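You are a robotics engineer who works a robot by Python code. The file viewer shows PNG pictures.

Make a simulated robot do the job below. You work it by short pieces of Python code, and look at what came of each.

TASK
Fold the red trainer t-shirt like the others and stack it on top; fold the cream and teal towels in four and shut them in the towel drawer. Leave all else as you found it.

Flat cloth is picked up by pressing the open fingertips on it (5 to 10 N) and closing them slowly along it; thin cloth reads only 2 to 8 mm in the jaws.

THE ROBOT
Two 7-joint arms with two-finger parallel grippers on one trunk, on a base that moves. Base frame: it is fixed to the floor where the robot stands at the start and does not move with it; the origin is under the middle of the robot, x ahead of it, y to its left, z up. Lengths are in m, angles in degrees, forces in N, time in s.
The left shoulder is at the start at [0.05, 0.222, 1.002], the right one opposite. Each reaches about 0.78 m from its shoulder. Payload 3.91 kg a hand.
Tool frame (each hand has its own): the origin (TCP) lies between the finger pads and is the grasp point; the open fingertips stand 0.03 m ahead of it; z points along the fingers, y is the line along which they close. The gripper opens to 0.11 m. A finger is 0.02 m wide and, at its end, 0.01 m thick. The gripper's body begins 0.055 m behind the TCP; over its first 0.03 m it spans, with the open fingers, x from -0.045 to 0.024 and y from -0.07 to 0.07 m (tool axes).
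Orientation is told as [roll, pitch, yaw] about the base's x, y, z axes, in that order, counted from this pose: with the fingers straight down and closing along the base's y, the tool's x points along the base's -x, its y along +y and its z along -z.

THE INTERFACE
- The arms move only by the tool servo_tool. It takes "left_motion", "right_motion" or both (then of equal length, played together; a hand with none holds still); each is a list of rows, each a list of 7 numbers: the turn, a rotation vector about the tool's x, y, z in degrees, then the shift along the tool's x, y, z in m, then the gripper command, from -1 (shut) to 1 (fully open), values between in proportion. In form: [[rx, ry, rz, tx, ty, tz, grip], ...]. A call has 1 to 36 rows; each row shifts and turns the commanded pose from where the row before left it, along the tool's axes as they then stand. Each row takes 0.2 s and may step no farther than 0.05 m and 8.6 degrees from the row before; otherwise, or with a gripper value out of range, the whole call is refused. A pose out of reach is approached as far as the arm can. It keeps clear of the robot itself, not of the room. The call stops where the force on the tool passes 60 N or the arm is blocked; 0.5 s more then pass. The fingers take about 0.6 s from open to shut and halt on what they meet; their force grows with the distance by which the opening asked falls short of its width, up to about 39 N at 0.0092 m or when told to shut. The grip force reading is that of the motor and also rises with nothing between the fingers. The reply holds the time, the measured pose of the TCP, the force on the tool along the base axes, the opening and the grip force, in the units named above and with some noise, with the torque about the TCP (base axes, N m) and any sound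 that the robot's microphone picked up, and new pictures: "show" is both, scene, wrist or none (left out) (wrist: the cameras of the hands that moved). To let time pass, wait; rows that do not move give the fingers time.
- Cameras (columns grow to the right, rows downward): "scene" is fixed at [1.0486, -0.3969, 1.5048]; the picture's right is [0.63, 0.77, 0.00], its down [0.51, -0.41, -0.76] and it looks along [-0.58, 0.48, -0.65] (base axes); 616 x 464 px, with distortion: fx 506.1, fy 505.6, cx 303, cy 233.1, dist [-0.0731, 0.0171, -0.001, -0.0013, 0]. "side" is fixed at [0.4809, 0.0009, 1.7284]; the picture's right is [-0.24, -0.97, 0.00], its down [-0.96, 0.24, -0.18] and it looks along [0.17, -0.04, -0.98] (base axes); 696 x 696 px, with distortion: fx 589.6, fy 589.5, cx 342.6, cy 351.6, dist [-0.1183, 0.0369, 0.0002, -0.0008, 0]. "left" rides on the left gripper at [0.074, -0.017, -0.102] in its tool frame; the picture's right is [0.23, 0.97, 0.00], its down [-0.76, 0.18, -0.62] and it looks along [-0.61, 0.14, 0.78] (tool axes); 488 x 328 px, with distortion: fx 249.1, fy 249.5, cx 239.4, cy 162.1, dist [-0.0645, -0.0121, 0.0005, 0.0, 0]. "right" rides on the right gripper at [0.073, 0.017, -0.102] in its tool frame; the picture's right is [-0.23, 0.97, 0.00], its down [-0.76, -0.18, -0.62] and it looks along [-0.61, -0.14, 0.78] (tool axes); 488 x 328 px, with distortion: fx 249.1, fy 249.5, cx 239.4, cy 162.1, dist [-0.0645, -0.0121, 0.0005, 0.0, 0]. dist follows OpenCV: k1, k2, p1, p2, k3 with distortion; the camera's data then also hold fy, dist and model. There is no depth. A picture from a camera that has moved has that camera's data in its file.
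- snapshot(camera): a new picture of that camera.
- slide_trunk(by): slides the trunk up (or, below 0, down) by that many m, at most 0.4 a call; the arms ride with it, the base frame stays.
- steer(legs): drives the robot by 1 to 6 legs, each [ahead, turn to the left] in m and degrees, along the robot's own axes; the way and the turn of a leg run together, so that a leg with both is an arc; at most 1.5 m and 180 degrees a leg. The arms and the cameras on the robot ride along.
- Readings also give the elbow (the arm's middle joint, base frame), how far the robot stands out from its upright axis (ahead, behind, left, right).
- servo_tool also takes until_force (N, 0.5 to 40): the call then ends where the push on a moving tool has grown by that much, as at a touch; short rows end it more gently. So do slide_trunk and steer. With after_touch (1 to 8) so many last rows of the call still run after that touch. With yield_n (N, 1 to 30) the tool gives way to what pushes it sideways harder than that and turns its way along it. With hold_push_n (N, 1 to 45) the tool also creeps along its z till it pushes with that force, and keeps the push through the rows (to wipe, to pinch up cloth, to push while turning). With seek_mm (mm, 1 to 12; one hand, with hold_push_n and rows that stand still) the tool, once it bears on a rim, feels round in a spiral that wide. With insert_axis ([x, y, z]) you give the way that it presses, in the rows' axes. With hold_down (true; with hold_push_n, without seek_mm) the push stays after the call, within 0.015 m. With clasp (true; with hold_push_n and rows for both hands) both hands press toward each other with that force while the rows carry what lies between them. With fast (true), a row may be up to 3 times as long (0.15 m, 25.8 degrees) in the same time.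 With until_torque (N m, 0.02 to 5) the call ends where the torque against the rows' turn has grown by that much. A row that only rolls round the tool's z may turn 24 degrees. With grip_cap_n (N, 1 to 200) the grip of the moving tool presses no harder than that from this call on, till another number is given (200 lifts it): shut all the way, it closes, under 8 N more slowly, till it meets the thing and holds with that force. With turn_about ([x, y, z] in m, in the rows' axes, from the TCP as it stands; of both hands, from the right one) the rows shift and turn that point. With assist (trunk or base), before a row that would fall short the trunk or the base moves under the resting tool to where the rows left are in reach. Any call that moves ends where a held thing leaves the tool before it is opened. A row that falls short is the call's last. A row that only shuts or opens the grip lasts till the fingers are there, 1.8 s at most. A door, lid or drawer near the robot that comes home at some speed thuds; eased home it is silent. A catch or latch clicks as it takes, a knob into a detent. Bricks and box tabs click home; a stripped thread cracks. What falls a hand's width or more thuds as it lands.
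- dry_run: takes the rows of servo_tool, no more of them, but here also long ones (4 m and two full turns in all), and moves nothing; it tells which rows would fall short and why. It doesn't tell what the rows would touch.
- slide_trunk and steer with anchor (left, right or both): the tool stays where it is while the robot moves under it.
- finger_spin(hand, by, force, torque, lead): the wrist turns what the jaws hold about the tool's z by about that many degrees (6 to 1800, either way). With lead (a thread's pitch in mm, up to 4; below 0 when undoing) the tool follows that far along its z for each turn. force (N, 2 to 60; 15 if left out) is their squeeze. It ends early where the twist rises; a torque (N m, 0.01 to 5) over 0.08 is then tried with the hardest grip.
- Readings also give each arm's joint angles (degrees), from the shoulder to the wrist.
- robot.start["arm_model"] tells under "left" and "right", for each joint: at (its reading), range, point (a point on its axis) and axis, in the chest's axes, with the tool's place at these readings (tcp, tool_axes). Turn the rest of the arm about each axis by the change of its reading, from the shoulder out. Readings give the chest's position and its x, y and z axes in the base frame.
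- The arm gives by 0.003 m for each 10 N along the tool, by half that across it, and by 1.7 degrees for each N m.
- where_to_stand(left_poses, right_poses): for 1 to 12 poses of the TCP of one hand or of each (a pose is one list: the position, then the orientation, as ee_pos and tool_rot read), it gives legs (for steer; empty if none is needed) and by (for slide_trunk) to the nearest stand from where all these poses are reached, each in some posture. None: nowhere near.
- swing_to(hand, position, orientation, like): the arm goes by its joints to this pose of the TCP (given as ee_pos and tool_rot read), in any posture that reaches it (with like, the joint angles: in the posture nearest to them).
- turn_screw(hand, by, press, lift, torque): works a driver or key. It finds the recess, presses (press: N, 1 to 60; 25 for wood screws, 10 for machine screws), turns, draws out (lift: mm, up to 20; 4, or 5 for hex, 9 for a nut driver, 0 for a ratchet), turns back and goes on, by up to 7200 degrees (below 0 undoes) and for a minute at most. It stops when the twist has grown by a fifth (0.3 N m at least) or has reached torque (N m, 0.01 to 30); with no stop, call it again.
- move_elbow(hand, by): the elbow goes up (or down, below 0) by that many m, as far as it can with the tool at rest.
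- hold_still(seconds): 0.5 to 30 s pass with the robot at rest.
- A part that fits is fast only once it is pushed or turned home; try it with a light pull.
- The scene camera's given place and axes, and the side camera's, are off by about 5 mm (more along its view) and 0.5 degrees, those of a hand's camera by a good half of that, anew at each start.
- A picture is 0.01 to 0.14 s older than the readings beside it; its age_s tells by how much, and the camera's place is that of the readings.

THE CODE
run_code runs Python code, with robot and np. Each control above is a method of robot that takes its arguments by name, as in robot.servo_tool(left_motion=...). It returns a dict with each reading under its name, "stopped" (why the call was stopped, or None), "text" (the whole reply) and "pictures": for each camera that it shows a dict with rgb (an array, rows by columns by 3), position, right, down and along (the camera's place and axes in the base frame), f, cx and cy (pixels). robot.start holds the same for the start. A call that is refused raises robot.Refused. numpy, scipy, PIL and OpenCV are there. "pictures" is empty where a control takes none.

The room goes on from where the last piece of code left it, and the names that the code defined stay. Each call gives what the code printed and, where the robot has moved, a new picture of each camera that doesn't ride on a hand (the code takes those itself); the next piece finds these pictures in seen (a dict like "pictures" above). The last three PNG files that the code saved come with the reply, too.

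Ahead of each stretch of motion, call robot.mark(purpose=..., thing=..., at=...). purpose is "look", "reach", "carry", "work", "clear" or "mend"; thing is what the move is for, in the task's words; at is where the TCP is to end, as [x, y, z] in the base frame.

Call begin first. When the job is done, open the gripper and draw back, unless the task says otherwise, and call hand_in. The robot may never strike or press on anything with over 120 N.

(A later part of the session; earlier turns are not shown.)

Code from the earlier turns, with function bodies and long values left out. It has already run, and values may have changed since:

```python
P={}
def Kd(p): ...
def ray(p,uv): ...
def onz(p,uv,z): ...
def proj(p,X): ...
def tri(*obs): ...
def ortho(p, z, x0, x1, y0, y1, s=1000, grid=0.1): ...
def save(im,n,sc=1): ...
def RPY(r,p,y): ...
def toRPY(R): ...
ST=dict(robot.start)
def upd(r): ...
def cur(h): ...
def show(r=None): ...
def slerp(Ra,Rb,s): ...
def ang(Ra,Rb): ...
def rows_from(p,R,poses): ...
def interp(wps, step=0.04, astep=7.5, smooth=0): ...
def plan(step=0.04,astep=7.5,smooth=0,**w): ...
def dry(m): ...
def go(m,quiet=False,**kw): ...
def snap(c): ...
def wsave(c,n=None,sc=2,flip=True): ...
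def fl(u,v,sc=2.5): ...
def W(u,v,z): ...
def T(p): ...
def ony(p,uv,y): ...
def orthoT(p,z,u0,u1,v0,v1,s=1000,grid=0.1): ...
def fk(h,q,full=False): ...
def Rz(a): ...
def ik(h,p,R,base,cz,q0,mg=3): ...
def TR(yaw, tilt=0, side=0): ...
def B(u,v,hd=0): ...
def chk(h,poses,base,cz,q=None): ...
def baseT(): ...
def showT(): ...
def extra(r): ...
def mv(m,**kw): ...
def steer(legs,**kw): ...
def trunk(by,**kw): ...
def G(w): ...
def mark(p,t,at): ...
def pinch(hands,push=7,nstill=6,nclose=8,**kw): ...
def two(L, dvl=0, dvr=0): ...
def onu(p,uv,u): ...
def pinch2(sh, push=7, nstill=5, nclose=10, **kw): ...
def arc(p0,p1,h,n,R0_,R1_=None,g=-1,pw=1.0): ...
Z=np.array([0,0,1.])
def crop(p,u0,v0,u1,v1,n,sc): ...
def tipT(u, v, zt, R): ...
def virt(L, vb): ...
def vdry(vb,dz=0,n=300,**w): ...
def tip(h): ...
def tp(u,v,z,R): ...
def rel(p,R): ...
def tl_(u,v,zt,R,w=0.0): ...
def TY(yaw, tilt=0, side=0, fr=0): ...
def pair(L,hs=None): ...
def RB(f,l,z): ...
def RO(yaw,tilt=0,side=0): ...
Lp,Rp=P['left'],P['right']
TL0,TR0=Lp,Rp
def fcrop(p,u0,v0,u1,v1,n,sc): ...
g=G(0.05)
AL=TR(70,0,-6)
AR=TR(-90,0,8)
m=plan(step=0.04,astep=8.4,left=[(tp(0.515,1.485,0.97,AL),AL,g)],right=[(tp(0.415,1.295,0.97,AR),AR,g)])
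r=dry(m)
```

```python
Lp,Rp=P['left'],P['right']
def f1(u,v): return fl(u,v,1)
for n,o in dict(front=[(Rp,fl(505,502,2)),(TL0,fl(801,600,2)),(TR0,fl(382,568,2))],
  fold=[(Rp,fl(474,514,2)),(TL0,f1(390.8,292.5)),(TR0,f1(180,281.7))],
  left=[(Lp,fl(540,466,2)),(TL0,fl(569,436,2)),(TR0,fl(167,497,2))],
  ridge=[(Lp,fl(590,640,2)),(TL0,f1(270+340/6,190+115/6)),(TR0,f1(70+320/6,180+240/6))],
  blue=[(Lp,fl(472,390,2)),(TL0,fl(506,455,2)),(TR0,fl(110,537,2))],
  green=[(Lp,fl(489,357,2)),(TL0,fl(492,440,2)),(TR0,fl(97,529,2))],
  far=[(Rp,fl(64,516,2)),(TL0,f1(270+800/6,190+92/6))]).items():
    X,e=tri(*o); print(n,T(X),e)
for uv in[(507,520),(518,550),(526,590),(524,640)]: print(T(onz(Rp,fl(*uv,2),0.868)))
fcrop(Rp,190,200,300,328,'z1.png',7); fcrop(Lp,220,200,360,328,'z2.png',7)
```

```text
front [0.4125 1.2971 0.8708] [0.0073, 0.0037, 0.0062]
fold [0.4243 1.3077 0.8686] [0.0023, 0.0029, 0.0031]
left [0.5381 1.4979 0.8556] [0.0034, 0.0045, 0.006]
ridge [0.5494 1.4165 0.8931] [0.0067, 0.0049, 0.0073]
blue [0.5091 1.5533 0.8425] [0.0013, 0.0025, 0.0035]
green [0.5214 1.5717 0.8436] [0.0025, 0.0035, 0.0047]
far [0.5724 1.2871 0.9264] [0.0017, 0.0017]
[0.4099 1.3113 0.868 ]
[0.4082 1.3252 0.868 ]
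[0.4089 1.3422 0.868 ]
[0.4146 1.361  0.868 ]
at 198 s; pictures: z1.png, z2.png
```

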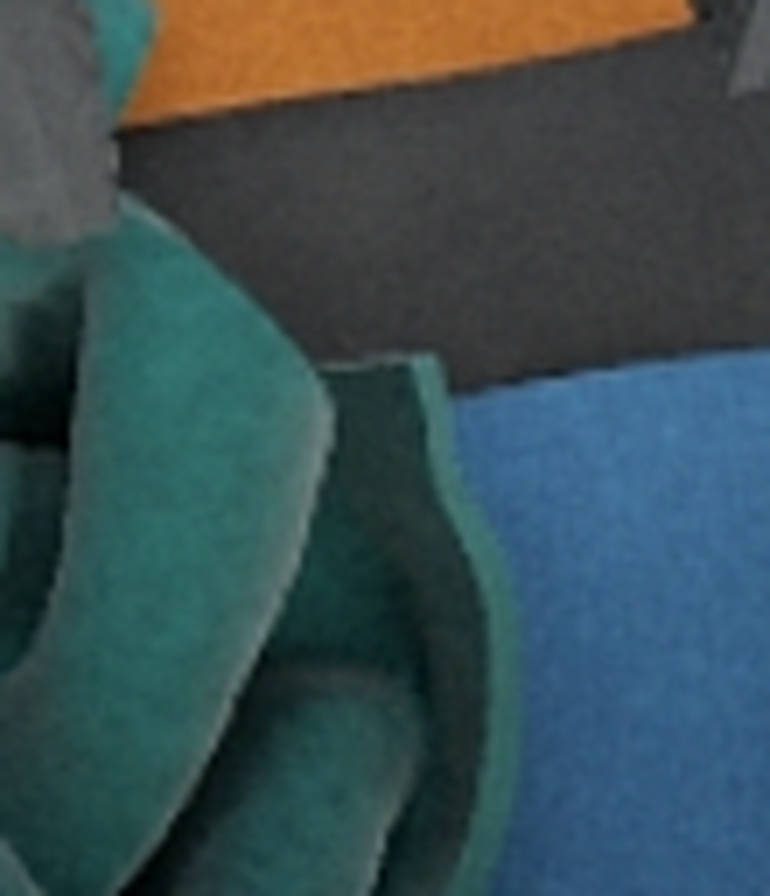

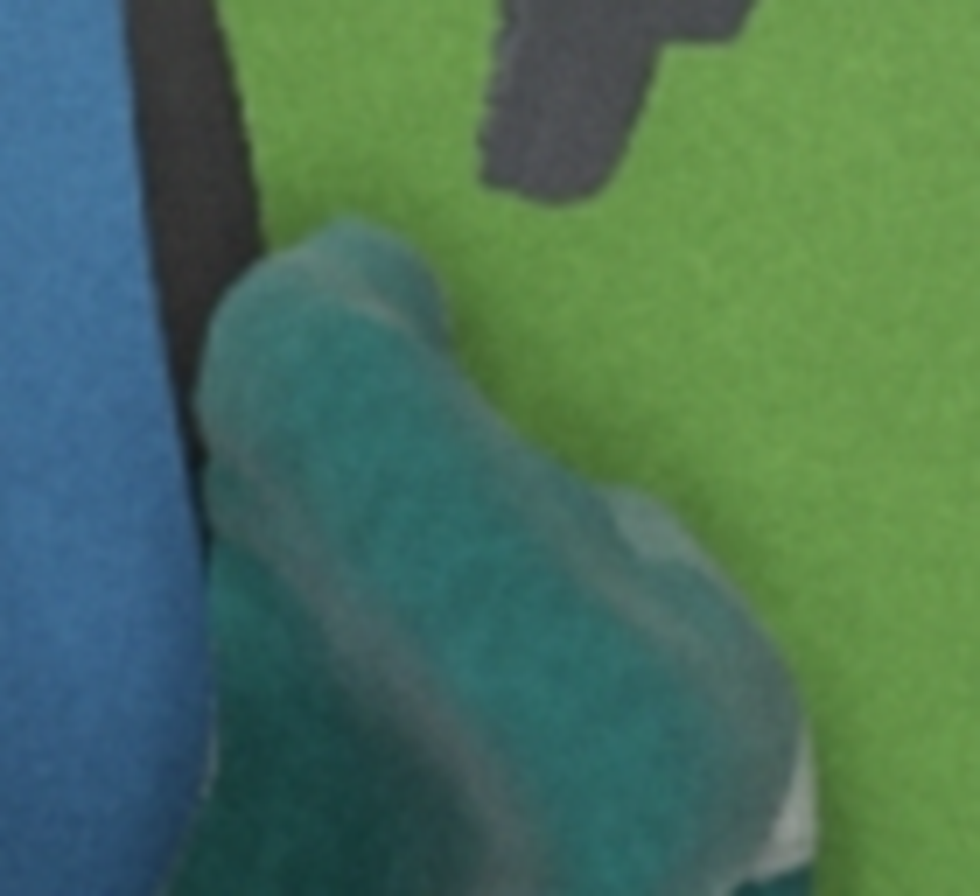

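```python
AL=TR(82,0,-4); AR=TR(-90,33,4)
pRt=W(0.421,1.316,0.857); zr=AR[:,2]
m=plan(step=0.03,astep=7,left=[(tp(0.536,1.48,0.90,AL),AL,G(0.06))],right=[(pRt-0.03*zr-0.04*zr,AR,G(0.022))]); r=dry(m)
if 'every row is in reach' in r['text']:
    mark('reach','teal towel',pRt-0.03*zr)
    mv(m,show='wrist'); wsave('left');wsave('right')
```

```text
every row is in reach
t 199.6 stopped: None | left joints allow a turn about the tool's z of: [110.0, -240.0] | right joints allow a turn about the tool's z of: [200.0, -220.0] | stops so far: 1
baseT [-0.0332  1.3583  1.6005] cz 1.1092 stands [0.63, 0.29, 0.36, 0.4]
  left T [0.5358 1.483  0.9297] F [-3.9, -0.9, -1.1] w 0.0604 gf 0.0 q [97.3, 17.8, -102.6, 59.2, -75.6, 82.1, -59.1] elT [0.2997 1.6619 1.142 ]
  right T [0.3825 1.312  0.9162] F [0.3, 0.7, 0.5] w 0.0219 gf 0.1 q [108.8, 24.9, -115.8, 125.5, -121.4, 70.4, 21.7] elT [0.2905 1.0363 1.19  ]
at 200 s; pictures: scene, side, left.png, right.png
```

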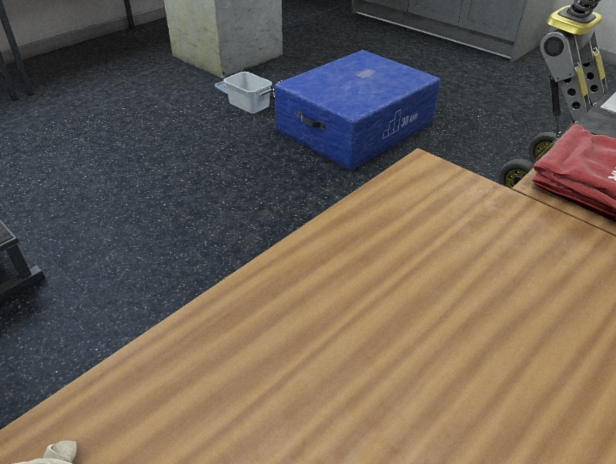

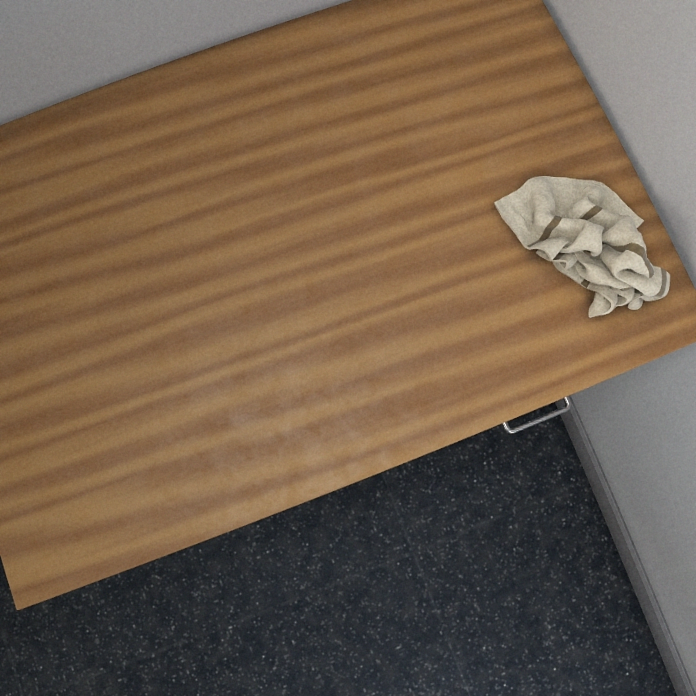

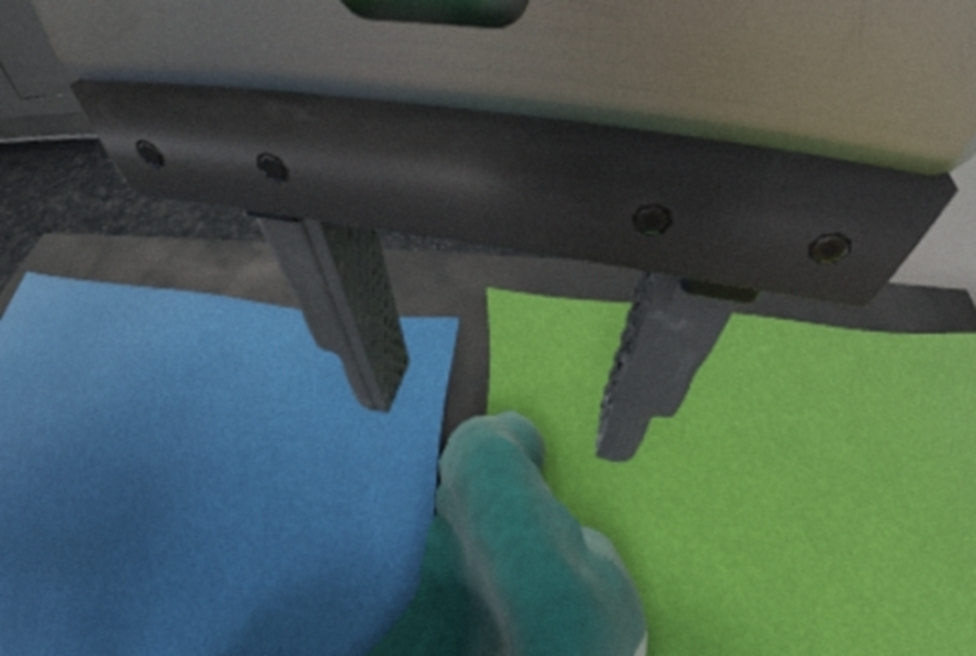

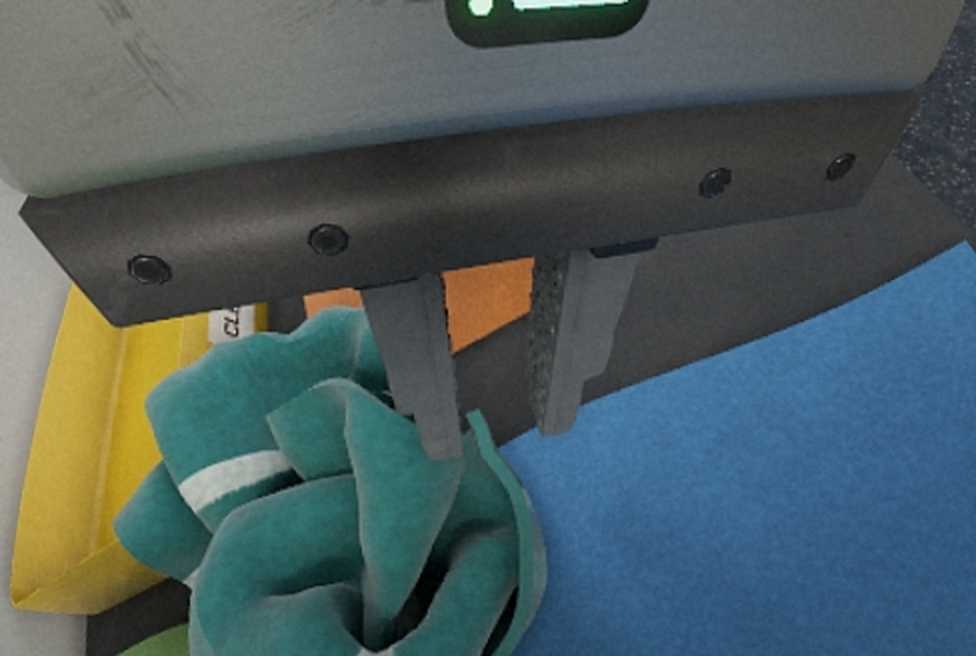

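```python
Lq,Rq=P['left'],P['right']
X,e=tri((Rp,fl(503,502,2)),(Rq,fl(473,412,2)),(TL0,fl(801,600,2)));print('front',T(X),e)
X2,e=tri((Rp,fl(503,502,2)),(Rq,fl(473,412,2)));print('front2',T(X2),e)
p,R=cur('right')
for uv in[(473,412),(486,448),(505,478),(522,510),(527,560)]:
    for z in(0.864,0.872):
        Y=onz(Rq,fl(*uv,2),z); print(uv,z,T(Y),'tool',R.T@(Y-p))
X,e=tri((Lp,fl(540,465,2)),(Lq,fl(511,412,2)),(TL0,fl(569,436,2)));print('left tip',T(X),e)
X,e=tri((Lp,fl(533,482,2)),(Lq,fl(490,418,2)));print('left top',T(X),e)
X,e=tri((Lp,fl(472,390,2)),(Lq,fl(459,318,2)));print('blue',T(X),e)
X,e=tri((Lp,fl(489,357,2)),(Lq,fl(487,288,2)));print('green',T(X),e)
for uv in[(440,480),(545,460),(436,515),(560,500)]: print(T(onz(Lq,fl(*uv,2),0.855)))
```

```text
front [0.4107 1.3048 0.8825] [0.001, 0.0015, 0.0025]
front2 [0.4112 1.3056 0.8812] [0.0002, 0.0002]
(473, 412) 0.864 [0.4203 1.2965 0.864 ] tool [-0.0193  0.0037  0.0633]
(473, 412) 0.872 [0.4161 1.3008 0.872 ] tool [-0.0144  0.0044  0.0546]
(486, 448) 0.864 [0.4191 1.3119 0.864 ] tool [-0.0039  0.0021  0.0636]
(486, 448) 0.872 [0.4149 1.3154 0.872 ] tool [0.0001 0.0029 0.0548]
(505, 478) 0.864 [0.4151 1.325  0.864 ] tool [ 0.0091 -0.0017  0.0622]
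(505, 478) 0.872 [0.4112 1.3278 0.872 ] tool [ 0.0125 -0.0008  0.0536]
(522, 510) 0.864 [0.4124 1.3373 0.864 ] tool [ 0.0214 -0.0045  0.0615]
(522, 510) 0.872 [0.4086 1.3394 0.872 ] tool [ 0.0241 -0.0034  0.0529]
(527, 560) 0.864 [0.4157 1.3523 0.864 ] tool [ 0.0364 -0.0023  0.0642]
(527, 560) 0.872 [0.4118 1.3537 0.872 ] tool [ 0.0383 -0.0013  0.0555]
left tip [0.539  1.4971 0.862 ] [0.0018, 0.0012, 0.003]
left top [0.5328 1.4848 0.8845] [0.0003, 0.0003]
blue [0.5105 1.553  0.8445] [0.0003, 0.0003]
green [0.5223 1.5738 0.8436] [0.0005, 0.0005]
[0.5152 1.4719 0.855 ]
[0.5536 1.4831 0.855 ]
[0.5157 1.4591 0.855 ]
[0.5596 1.4685 0.855 ]
at 200 s; pictures: none, as the robot has not moved
```

```python
p,R=cur('right')
tg=p+R@np.array([-0.002,-0.001,0.035])
mark('reach','teal towel',tg)
m=plan(step=0.012,left=[(tp(0.535,1.484,0.855,AL),AL,G(0.06))],right=[(tg,R,G(0.022))])
for h,g0 in(('left',G(0.06)),('right',G(0.022))):
    m[h+'_motion']+=[[0,0,0,0,0,0,g0]]+[[0,0,0,0,0,0,g0+(-1-g0)*s] for s in(0.35,0.7,1)]+[[0,0,0,0,0,0,-1]]
mv(m,show='wrist'); wsave('left');wsave('right')
```

```text
t 207.1 stopped: None | left joints allow a turn about the tool's z of: [110.0, -240.0] | right joints allow a turn about the tool's z of: [200.0, -220.0] | stops so far: 1
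baseT [-0.0332  1.3583  1.6005] cz 1.11 stands [0.63, 0.29, 0.37, 0.39]
  left T [0.5354 1.4861 0.8849] F [-2.4, -0.3, 0.2] w 0.0046 gf 24.0 q [92.9, 18.0, -103.8, 59.1, -77.7, 77.7, -59.9] elT [0.3009 1.6627 1.12  ]
  right T [0.401  1.3123 0.8864] F [0.1, 0.3, 0.4] w 0.0027 gf 38.9 q [105.1, 23.6, -119.0, 120.7, -125.9, 67.1, 21.4] elT [0.2973 1.0425 1.173 ]
at 207 s; pictures: scene, side, left.png, right.png
```

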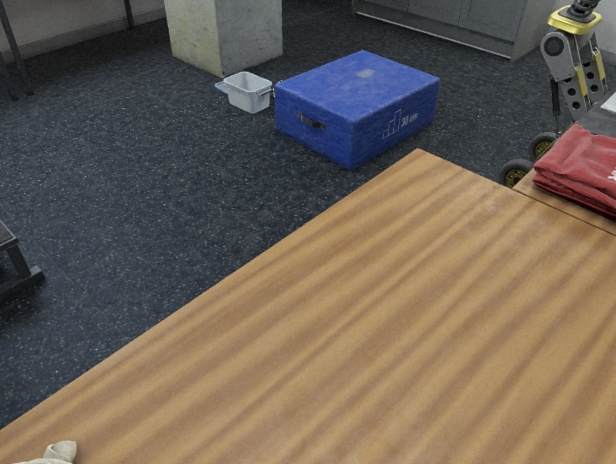

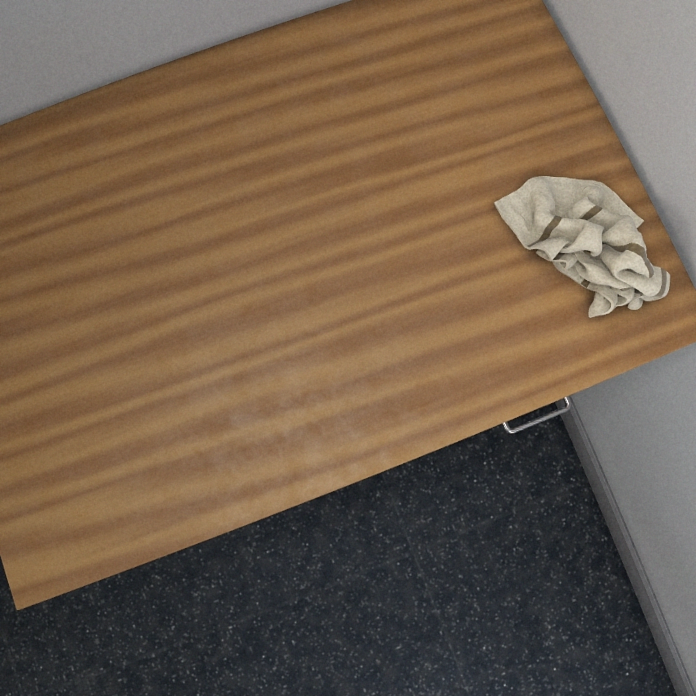

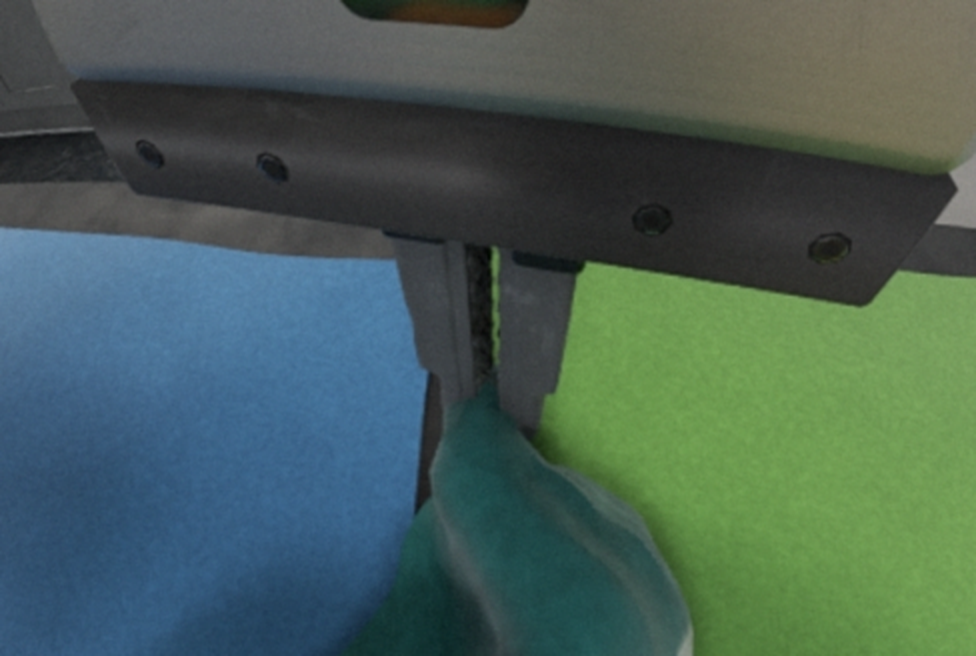

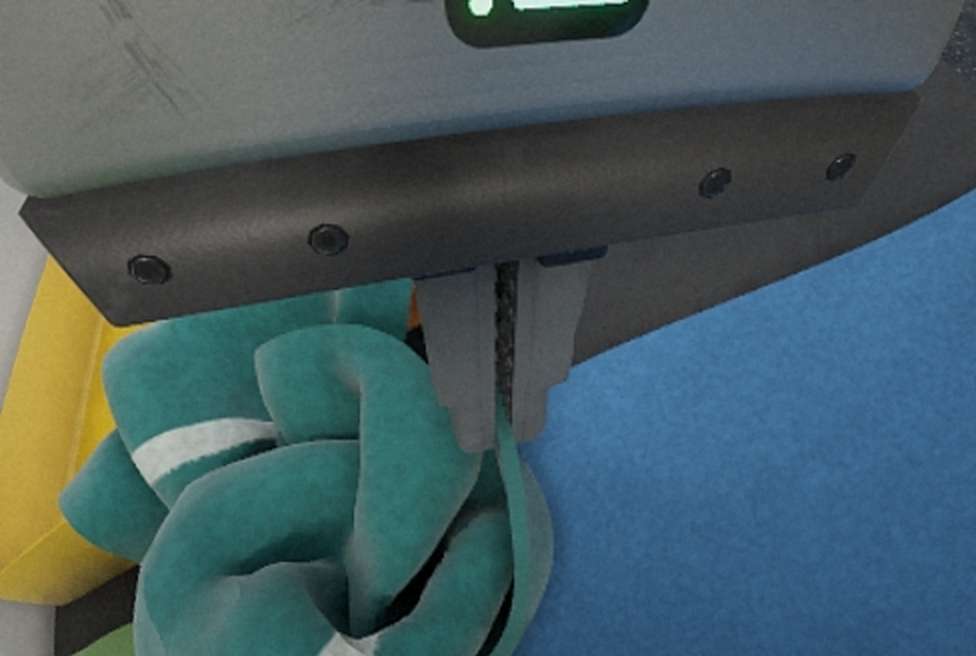

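```python
def pr2(L):
    # (cu,cv,z,line angle,separation,tilt forward[,grip]) ; fingers close across the line
    l=[];r=[]
    for x in L:
        cu,cv,z,th,sep,tl=x[:6]; d=np.array([np.cos(np.radians(th)),np.sin(np.radians(th))])*sep/2
        A=TY(0,-5,-tl,th);Bq=TY(-180,5,-tl,th)
        l.append((tp(cu+d[0],cv+d[1],z,A),A,*x[6:])); r.append((tp(cu-d[0],cv-d[1],z,Bq),Bq,*x[6:]))
    return dict(left=l,right=r)
print(T(tip('left')),T(tip('right')))
L=[(0.48,1.395,0.93,58,0.21,10),(0.485,1.37,1.03,70,0.22,15),(0.49,1.335,1.15,85,0.23,20),(0.49,1.31,1.28,90,0.235,35)]
m=plan(step=0.022,astep=6,smooth=1,**pr2(L)); r=dry(m)
if 'every row is in reach' in r['text']:
    mark('carry','teal towel',pr2(L)['left'][-1][0])
    mv(m,show='wrist'); wsave('left');wsave('right')
```

```text
[0.5355 1.484  0.855 ] [0.4174 1.3141 0.8614]
every row is in reach
t 212.6 stopped: None | left joints allow a turn about the tool's z of: [130.0, -220.0] | right joints allow a turn about the tool's z of: [220.0, -120.0] | stops so far: 1
baseT [-0.0332  1.3583  1.6005] cz 1.1097 stands [0.54, 0.29, 0.34, 0.43]
  left T [0.4739 1.4278 1.3045] F [-3.1, -1.9, 0.0] w 0.0046 gf 23.8 q [135.3, 15.3, -90.4, 64.8, -78.2, 92.2, -40.8] elT [0.2184 1.6477 1.317 ]
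  right T [0.4743 1.1905 1.3047] F [-0.3, 1.1, 0.0] w 0.0027 gf 38.9 q [135.0, 33.0, -89.2, 73.9, -80.3, 95.8, -47.6] elT [0.2092 0.9979 1.294 ]
at 213 s; pictures: scene, side, left.png, right.png
```

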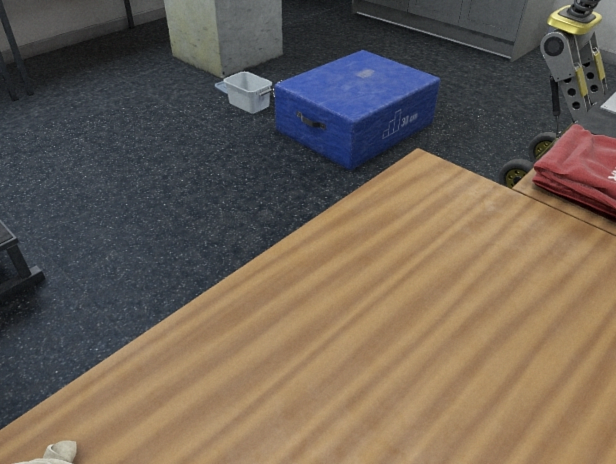

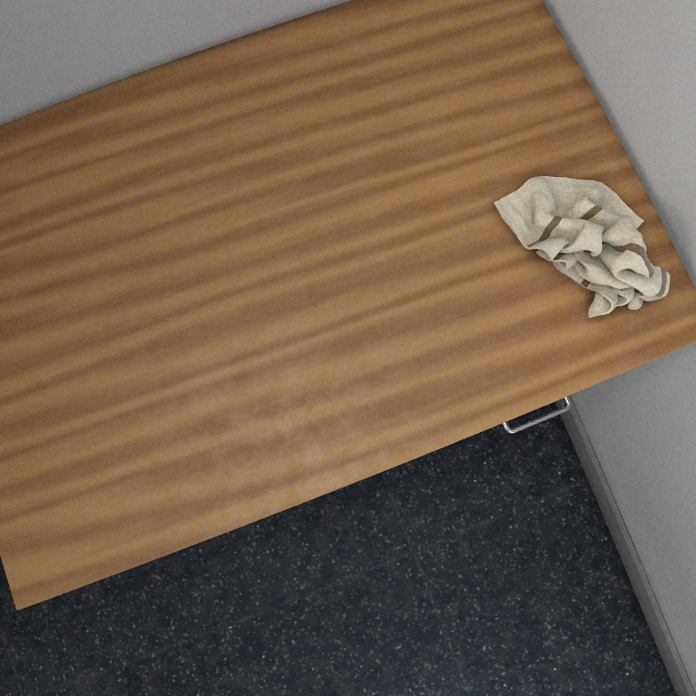

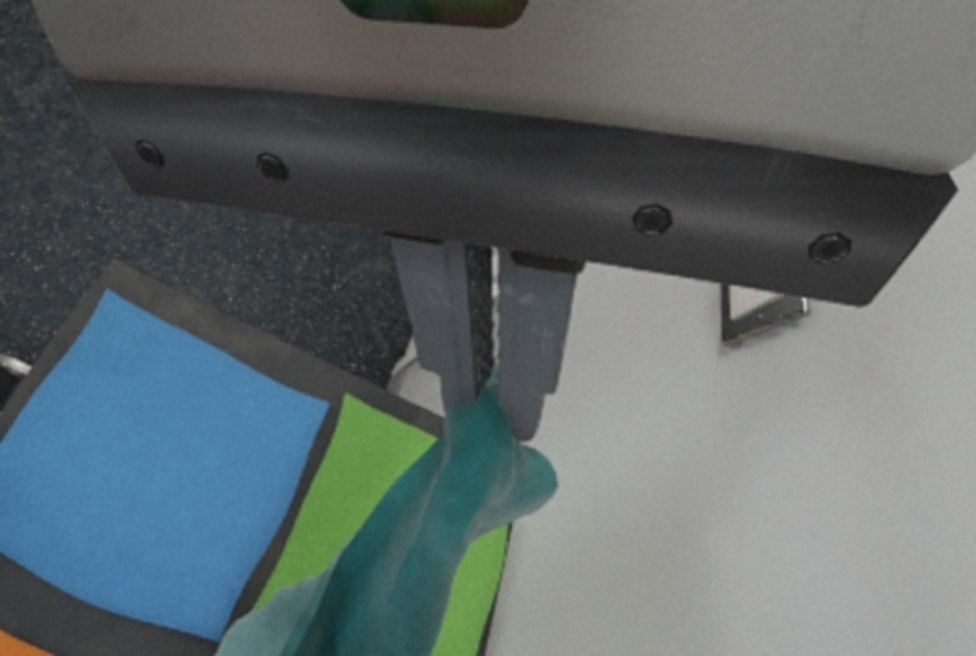

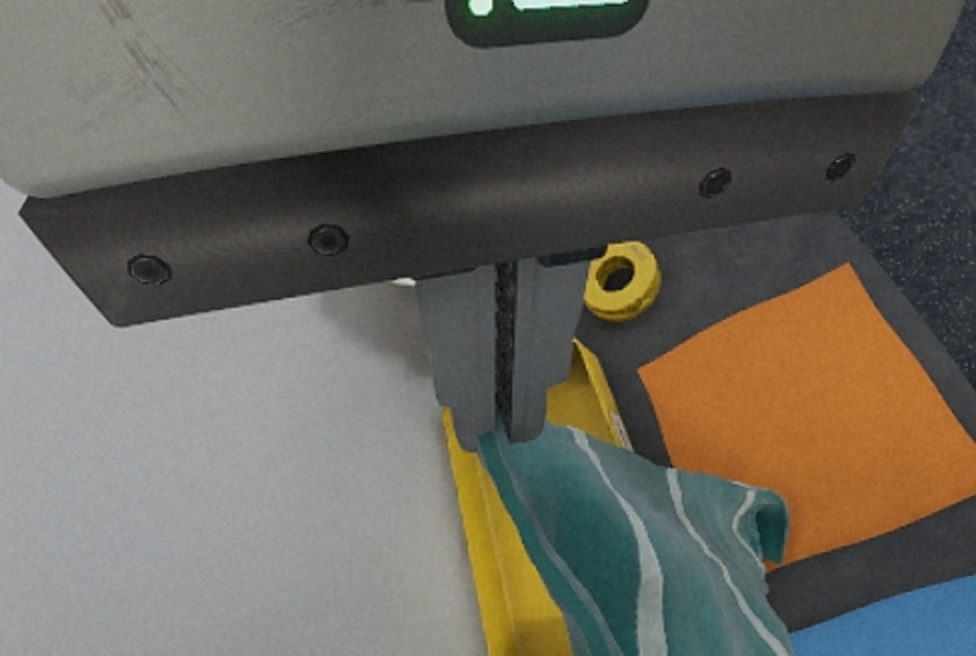

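```python
Ra=P['right']
mark('carry','teal towel',cur('left')[0]+0.125*Z)
trunk(0.125)
Rb=snap('right');snap('left'); wsave('left');wsave('right')
```

```text
t 214.8 stopped: the held thing left the tool; the commanded pose is now the measured one | stops so far: 1 | stopped: the held thing left the tool; the commanded pose is now the measured one
baseT [-0.033   1.3582  1.6005] cz 1.1988 stands [0.54, 0.29, 0.34, 0.43]
  left T [0.4778 1.428  1.3985] F [-1.1, -1.3, 0.4] w 0.0 gf 0.0 q [136.5, 14.5, -92.0, 62.9, -76.7, 91.7, -42.1] elT [0.2148 1.6431 1.411 ]
  right T [0.4757 1.1895 1.3994] F [0.0, 0.1, -0.4] w 0.0027 gf 39.2 q [136.0, 32.3, -89.9, 72.1, -79.5, 96.1, -48.4] elT [0.2075 1.0012 1.388 ]
at 215 s; pictures: scene, side, left.png, right.png
```

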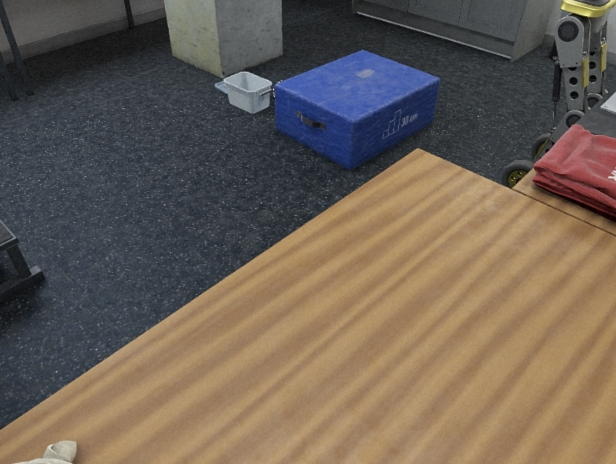

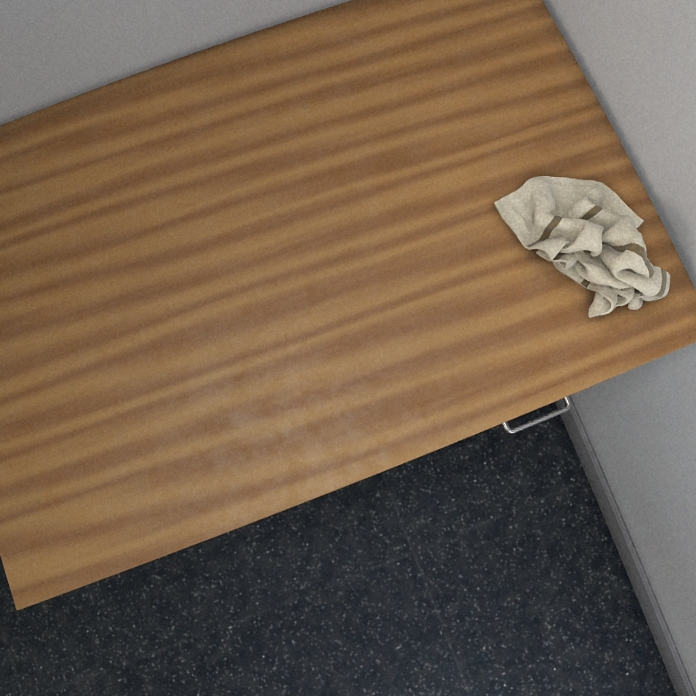

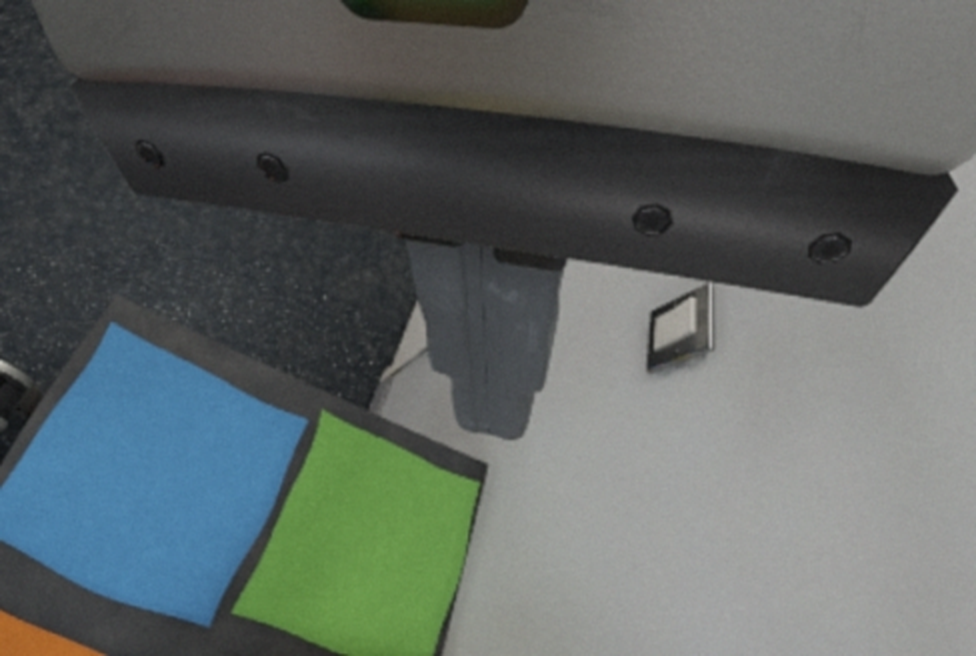

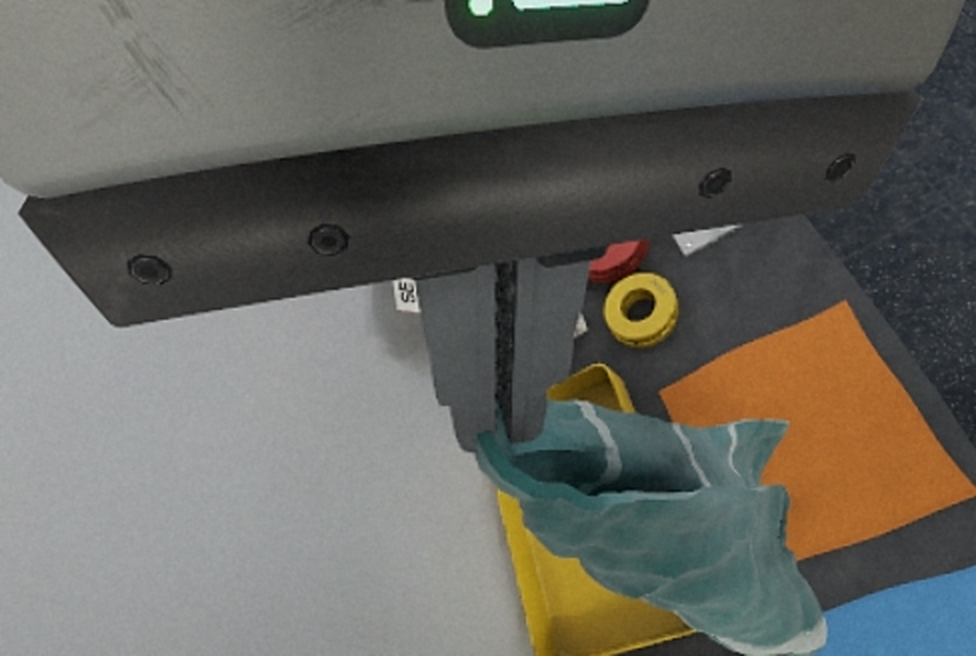

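```python
mark('mend','teal towel',W(0.46,1.22,1.54))
AR=TY(-180,5,-50,90); AL=TY(0,-5,-20,90)
m=plan(step=0.03,astep=6,left=[(tp(0.40,1.56,1.25,AL),AL,G(0.05))],right=[(tp(0.48,1.22,1.50,AR),AR,-1)]); r=dry(m)
if 'every row is in reach' in r['text']:
    mv(m); Ra=snap('right'); trunk(0.035); Rb=snap('right'); wsave('right')
```

```text
every row is in reach
t 217.5 stopped: None | left joints allow a turn about the tool's z of: [140.0, -220.0] | right joints allow a turn about the tool's z of: [220.0, -110.0] | stops so far: 1
baseT [-0.0332  1.3583  1.5005] cz 1.1996 stands [0.52, 0.29, 0.49, 0.38]
  left T [0.3867 1.5629 1.2792] F [-1.8, -0.6, -0.2] w 0.05 gf 0.0 q [131.3, 48.0, -91.9, 101.4, -69.9, 96.7, -36.0] elT [0.171  1.7945 1.34  ]
  right T [0.455  1.2184 1.5204] F [0.3, 0.0, -0.8] w 0.0025 gf 39.1 q [145.2, 22.6, -86.4, 58.5, -85.6, 94.6, -52.9] elT [0.185  1.0473 1.432 ]
t 218.8 stopped: None | stops so far: 1
baseT [-0.0332  1.3583  1.6005] cz 1.2341 stands [0.52, 0.29, 0.49, 0.38]
  left T [0.3877 1.563  1.3142] F [-0.2, -2.0, 1.6] w 0.05 gf 0.1 q [132.5, 47.8, -93.5, 101.1, -69.2, 96.0, -36.4] elT [0.1689 1.7938 1.378 ]
  right T [0.4551 1.2182 1.5547] F [0.2, 0.7, -0.1] w 0.0025 gf 38.8 q [145.6, 22.6, -87.2, 58.4, -84.9, 94.4, -52.9] elT [0.1839 1.0464 1.468 ]
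at 219 s; pictures: scene, side, right.png
```

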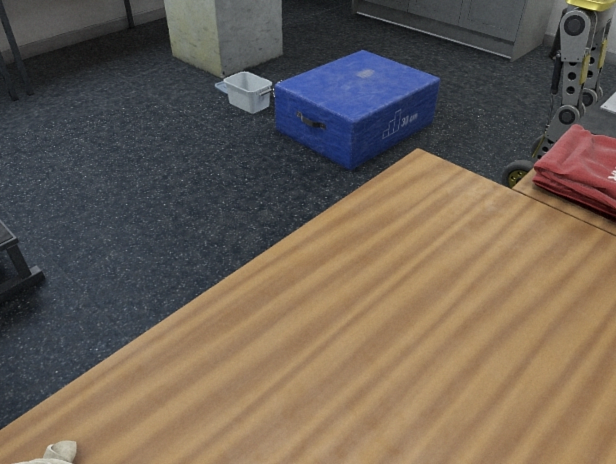

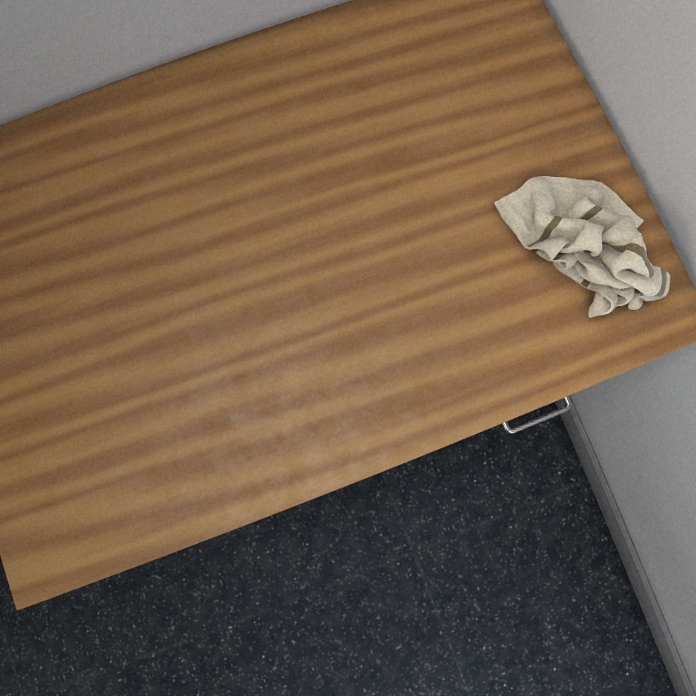

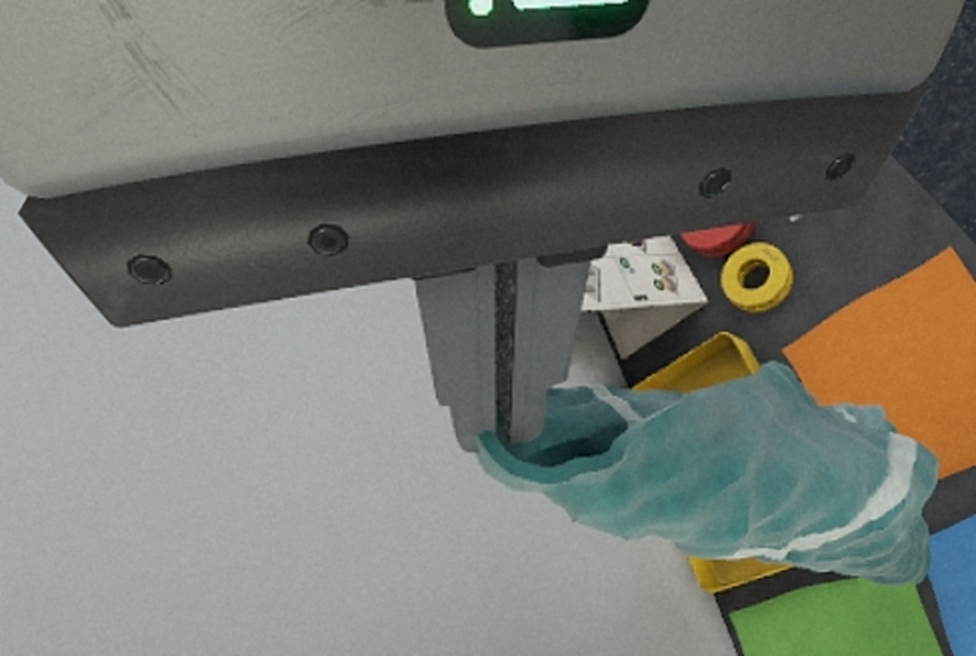

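```python
AL=TR(90,0,-88)
for A in(TR(90,0,-88),Rz(25)@TR(90,0,-88),Rz(45)@TR(90,0,-88)):
    pt=W(0.47,1.22,1.33)-0.23*A[:,2]
    m=plan(step=0.04,astep=8,left=[(pt-0.03*A[:,2],A,G(0.05))]); print(T(pt)); r=dry(m)
```

```text
[0.47   1.4499 1.338 ]
every row is in reach
[0.3729 1.4283 1.338 ]
every row is in reach
[0.3075 1.3825 1.338 ]
left hand would fall short: row 10, 11 (row 10: joint 4 at its end (1 is at the shoulder); short by 0.013 m and 6.0 degrees; the last pose is in reach with the trunk moved by -0.25 m; with assist the robot looks for a place from which the rows are in reach)
at 223 s; pictures: scene, side
```

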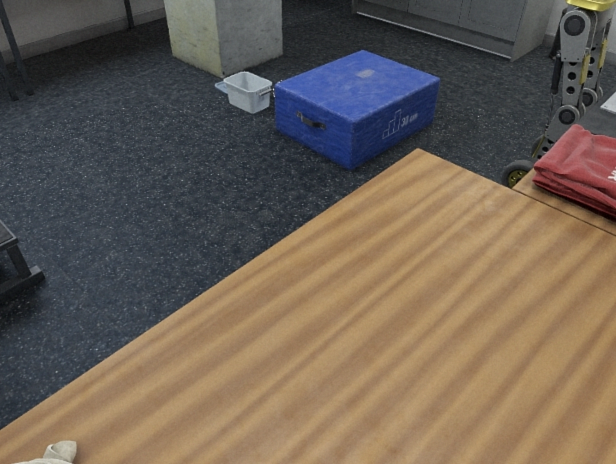

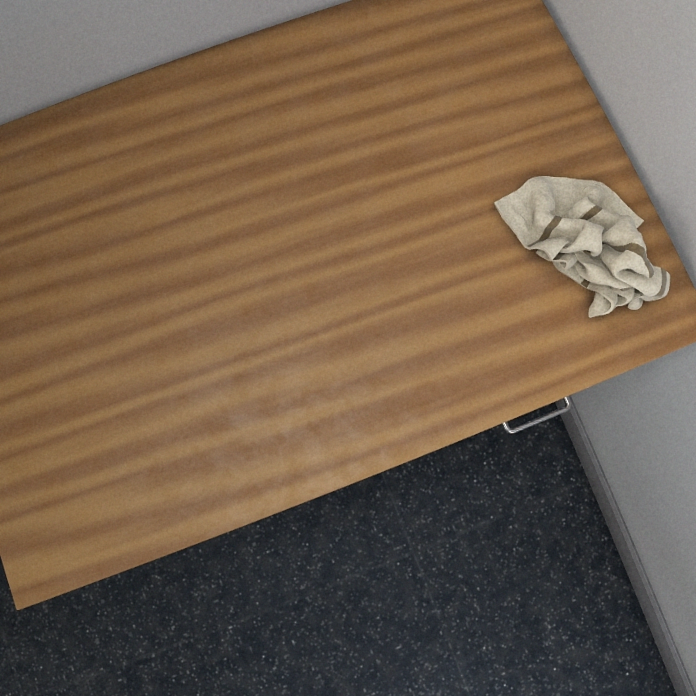

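```python
A=Rz(10)@TR(90,0,-88); pt=W(0.47,1.22,1.335)-0.23*A[:,2]
mark('mend','teal towel',pt-0.03*A[:,2])
mv(plan(step=0.045,astep=8.4,left=[(pt-0.03*A[:,2],A,G(0.05))]))
snap('left');snap('right');wsave('left');wsave('right')
```

```text
t 226.1 stopped: None | left joints allow a turn about the tool's z of: [140.0, -270.0] | stops so far: 1
baseT [-0.0332  1.3583  1.6005] cz 1.2348 stands [0.52, 0.29, 0.53, 0.38]
  left T [0.4249 1.4755 1.3451] F [-0.4, 0.6, -1.2] w 0.05 gf 0.1 q [92.2, 58.4, -70.8, 101.1, -21.2, 42.6, -56.8] elT [0.1804 1.8307 1.248 ]
  right T [0.4553 1.2182 1.5553] F [0.9, 0.6, -1.3] w 0.0025 gf 39.0 q [145.5, 22.6, -87.2, 58.5, -85.0, 94.3, -52.9] elT [0.1839 1.0464 1.468 ]
at 226 s; pictures: scene, side, left.png, right.png
```

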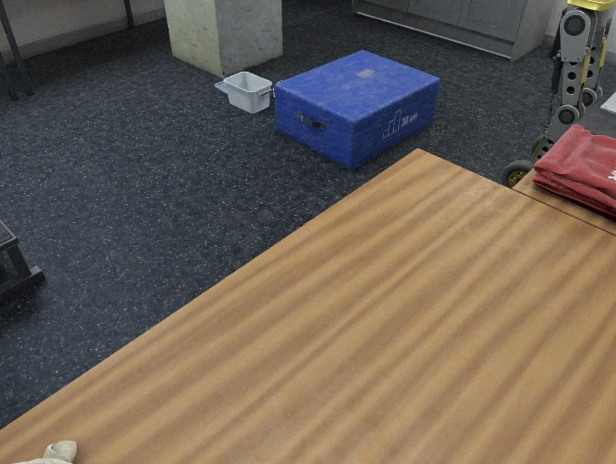

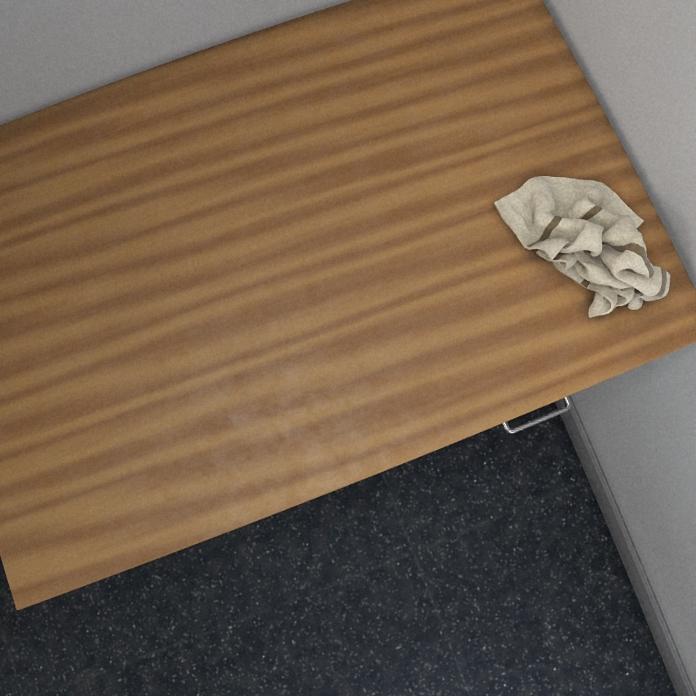

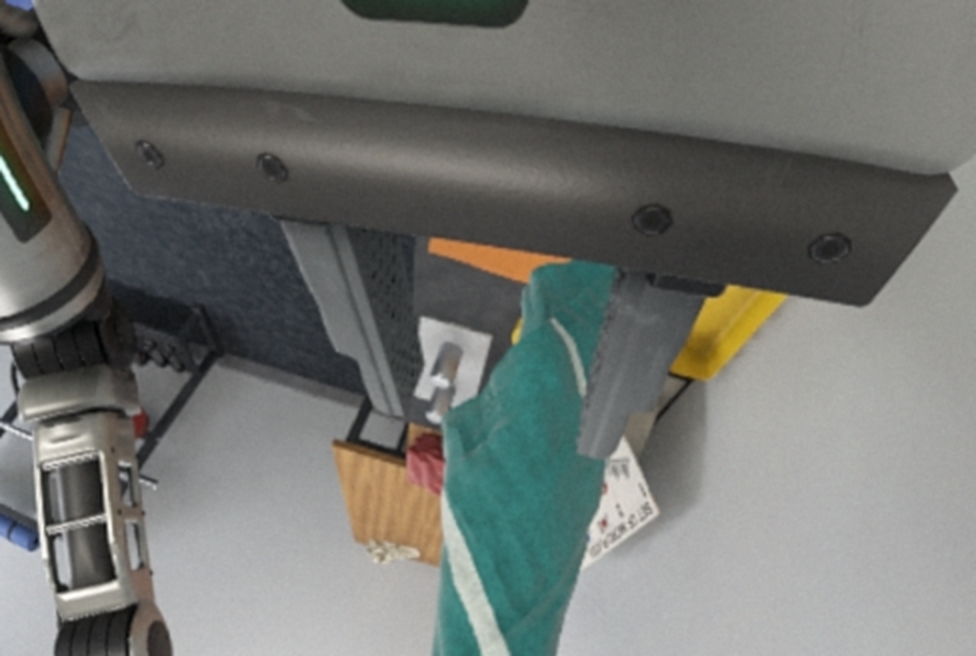

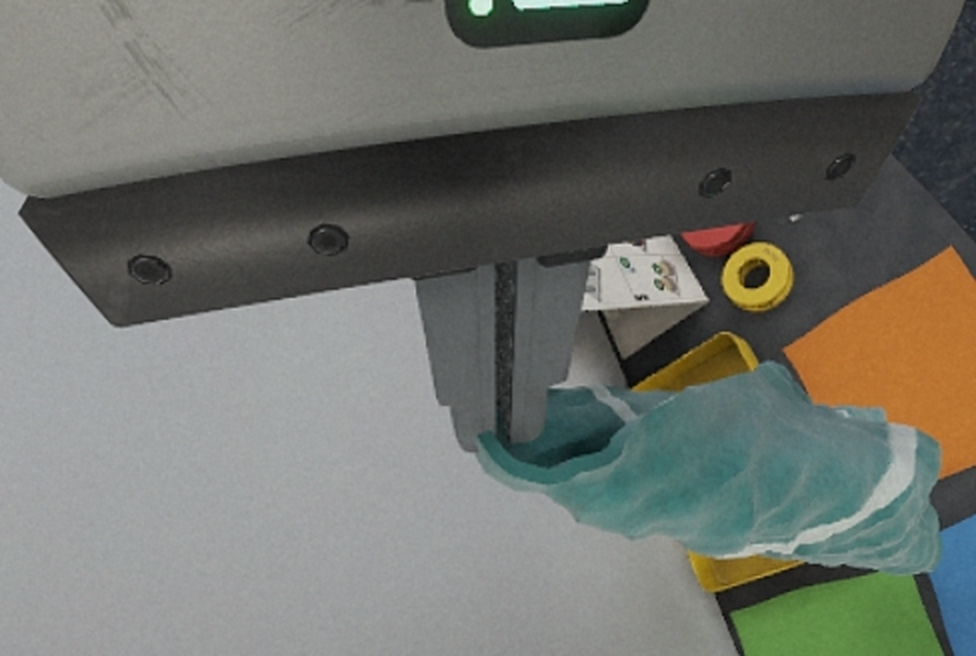

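```python
Lp,Rp=P['left'],P['right']
crop(Lp,160,0,300,210,'z1.png',5); fcrop(Rp,220,160,488,300,'z2.png',4.5)
# epipolar check: project the left ray of the jut into the right picture
for name,uv in[('jut',(445,412)),('stripe exit',(445,500))]:
    v=ray(Lp,fl(*uv,2))
    for d in(0.33,0.37,0.41,0.45):
        X=Lp['position']+v*d; q=proj(Rp,X); print(name,T(X),np.round([(487.5-q[0])*2,(327.5-q[1])*2]))
```

```text
jut [0.4044 1.2884 1.2643] [967. 509.]
jut [0.402  1.2533 1.2453] [940. 452.]
jut [0.3996 1.2181 1.2262] [915. 403.]
jut [0.3972 1.183  1.2072] [893. 361.]
stripe exit [0.4209 1.2666 1.3121] [906. 485.]
stripe exit [0.4206 1.2288 1.2988] [872. 422.]
stripe exit [0.4202 1.1911 1.2856] [842. 369.]
stripe exit [0.4198 1.1533 1.2724] [816. 324.]
at 226 s; pictures: z1.png, z2.png
```

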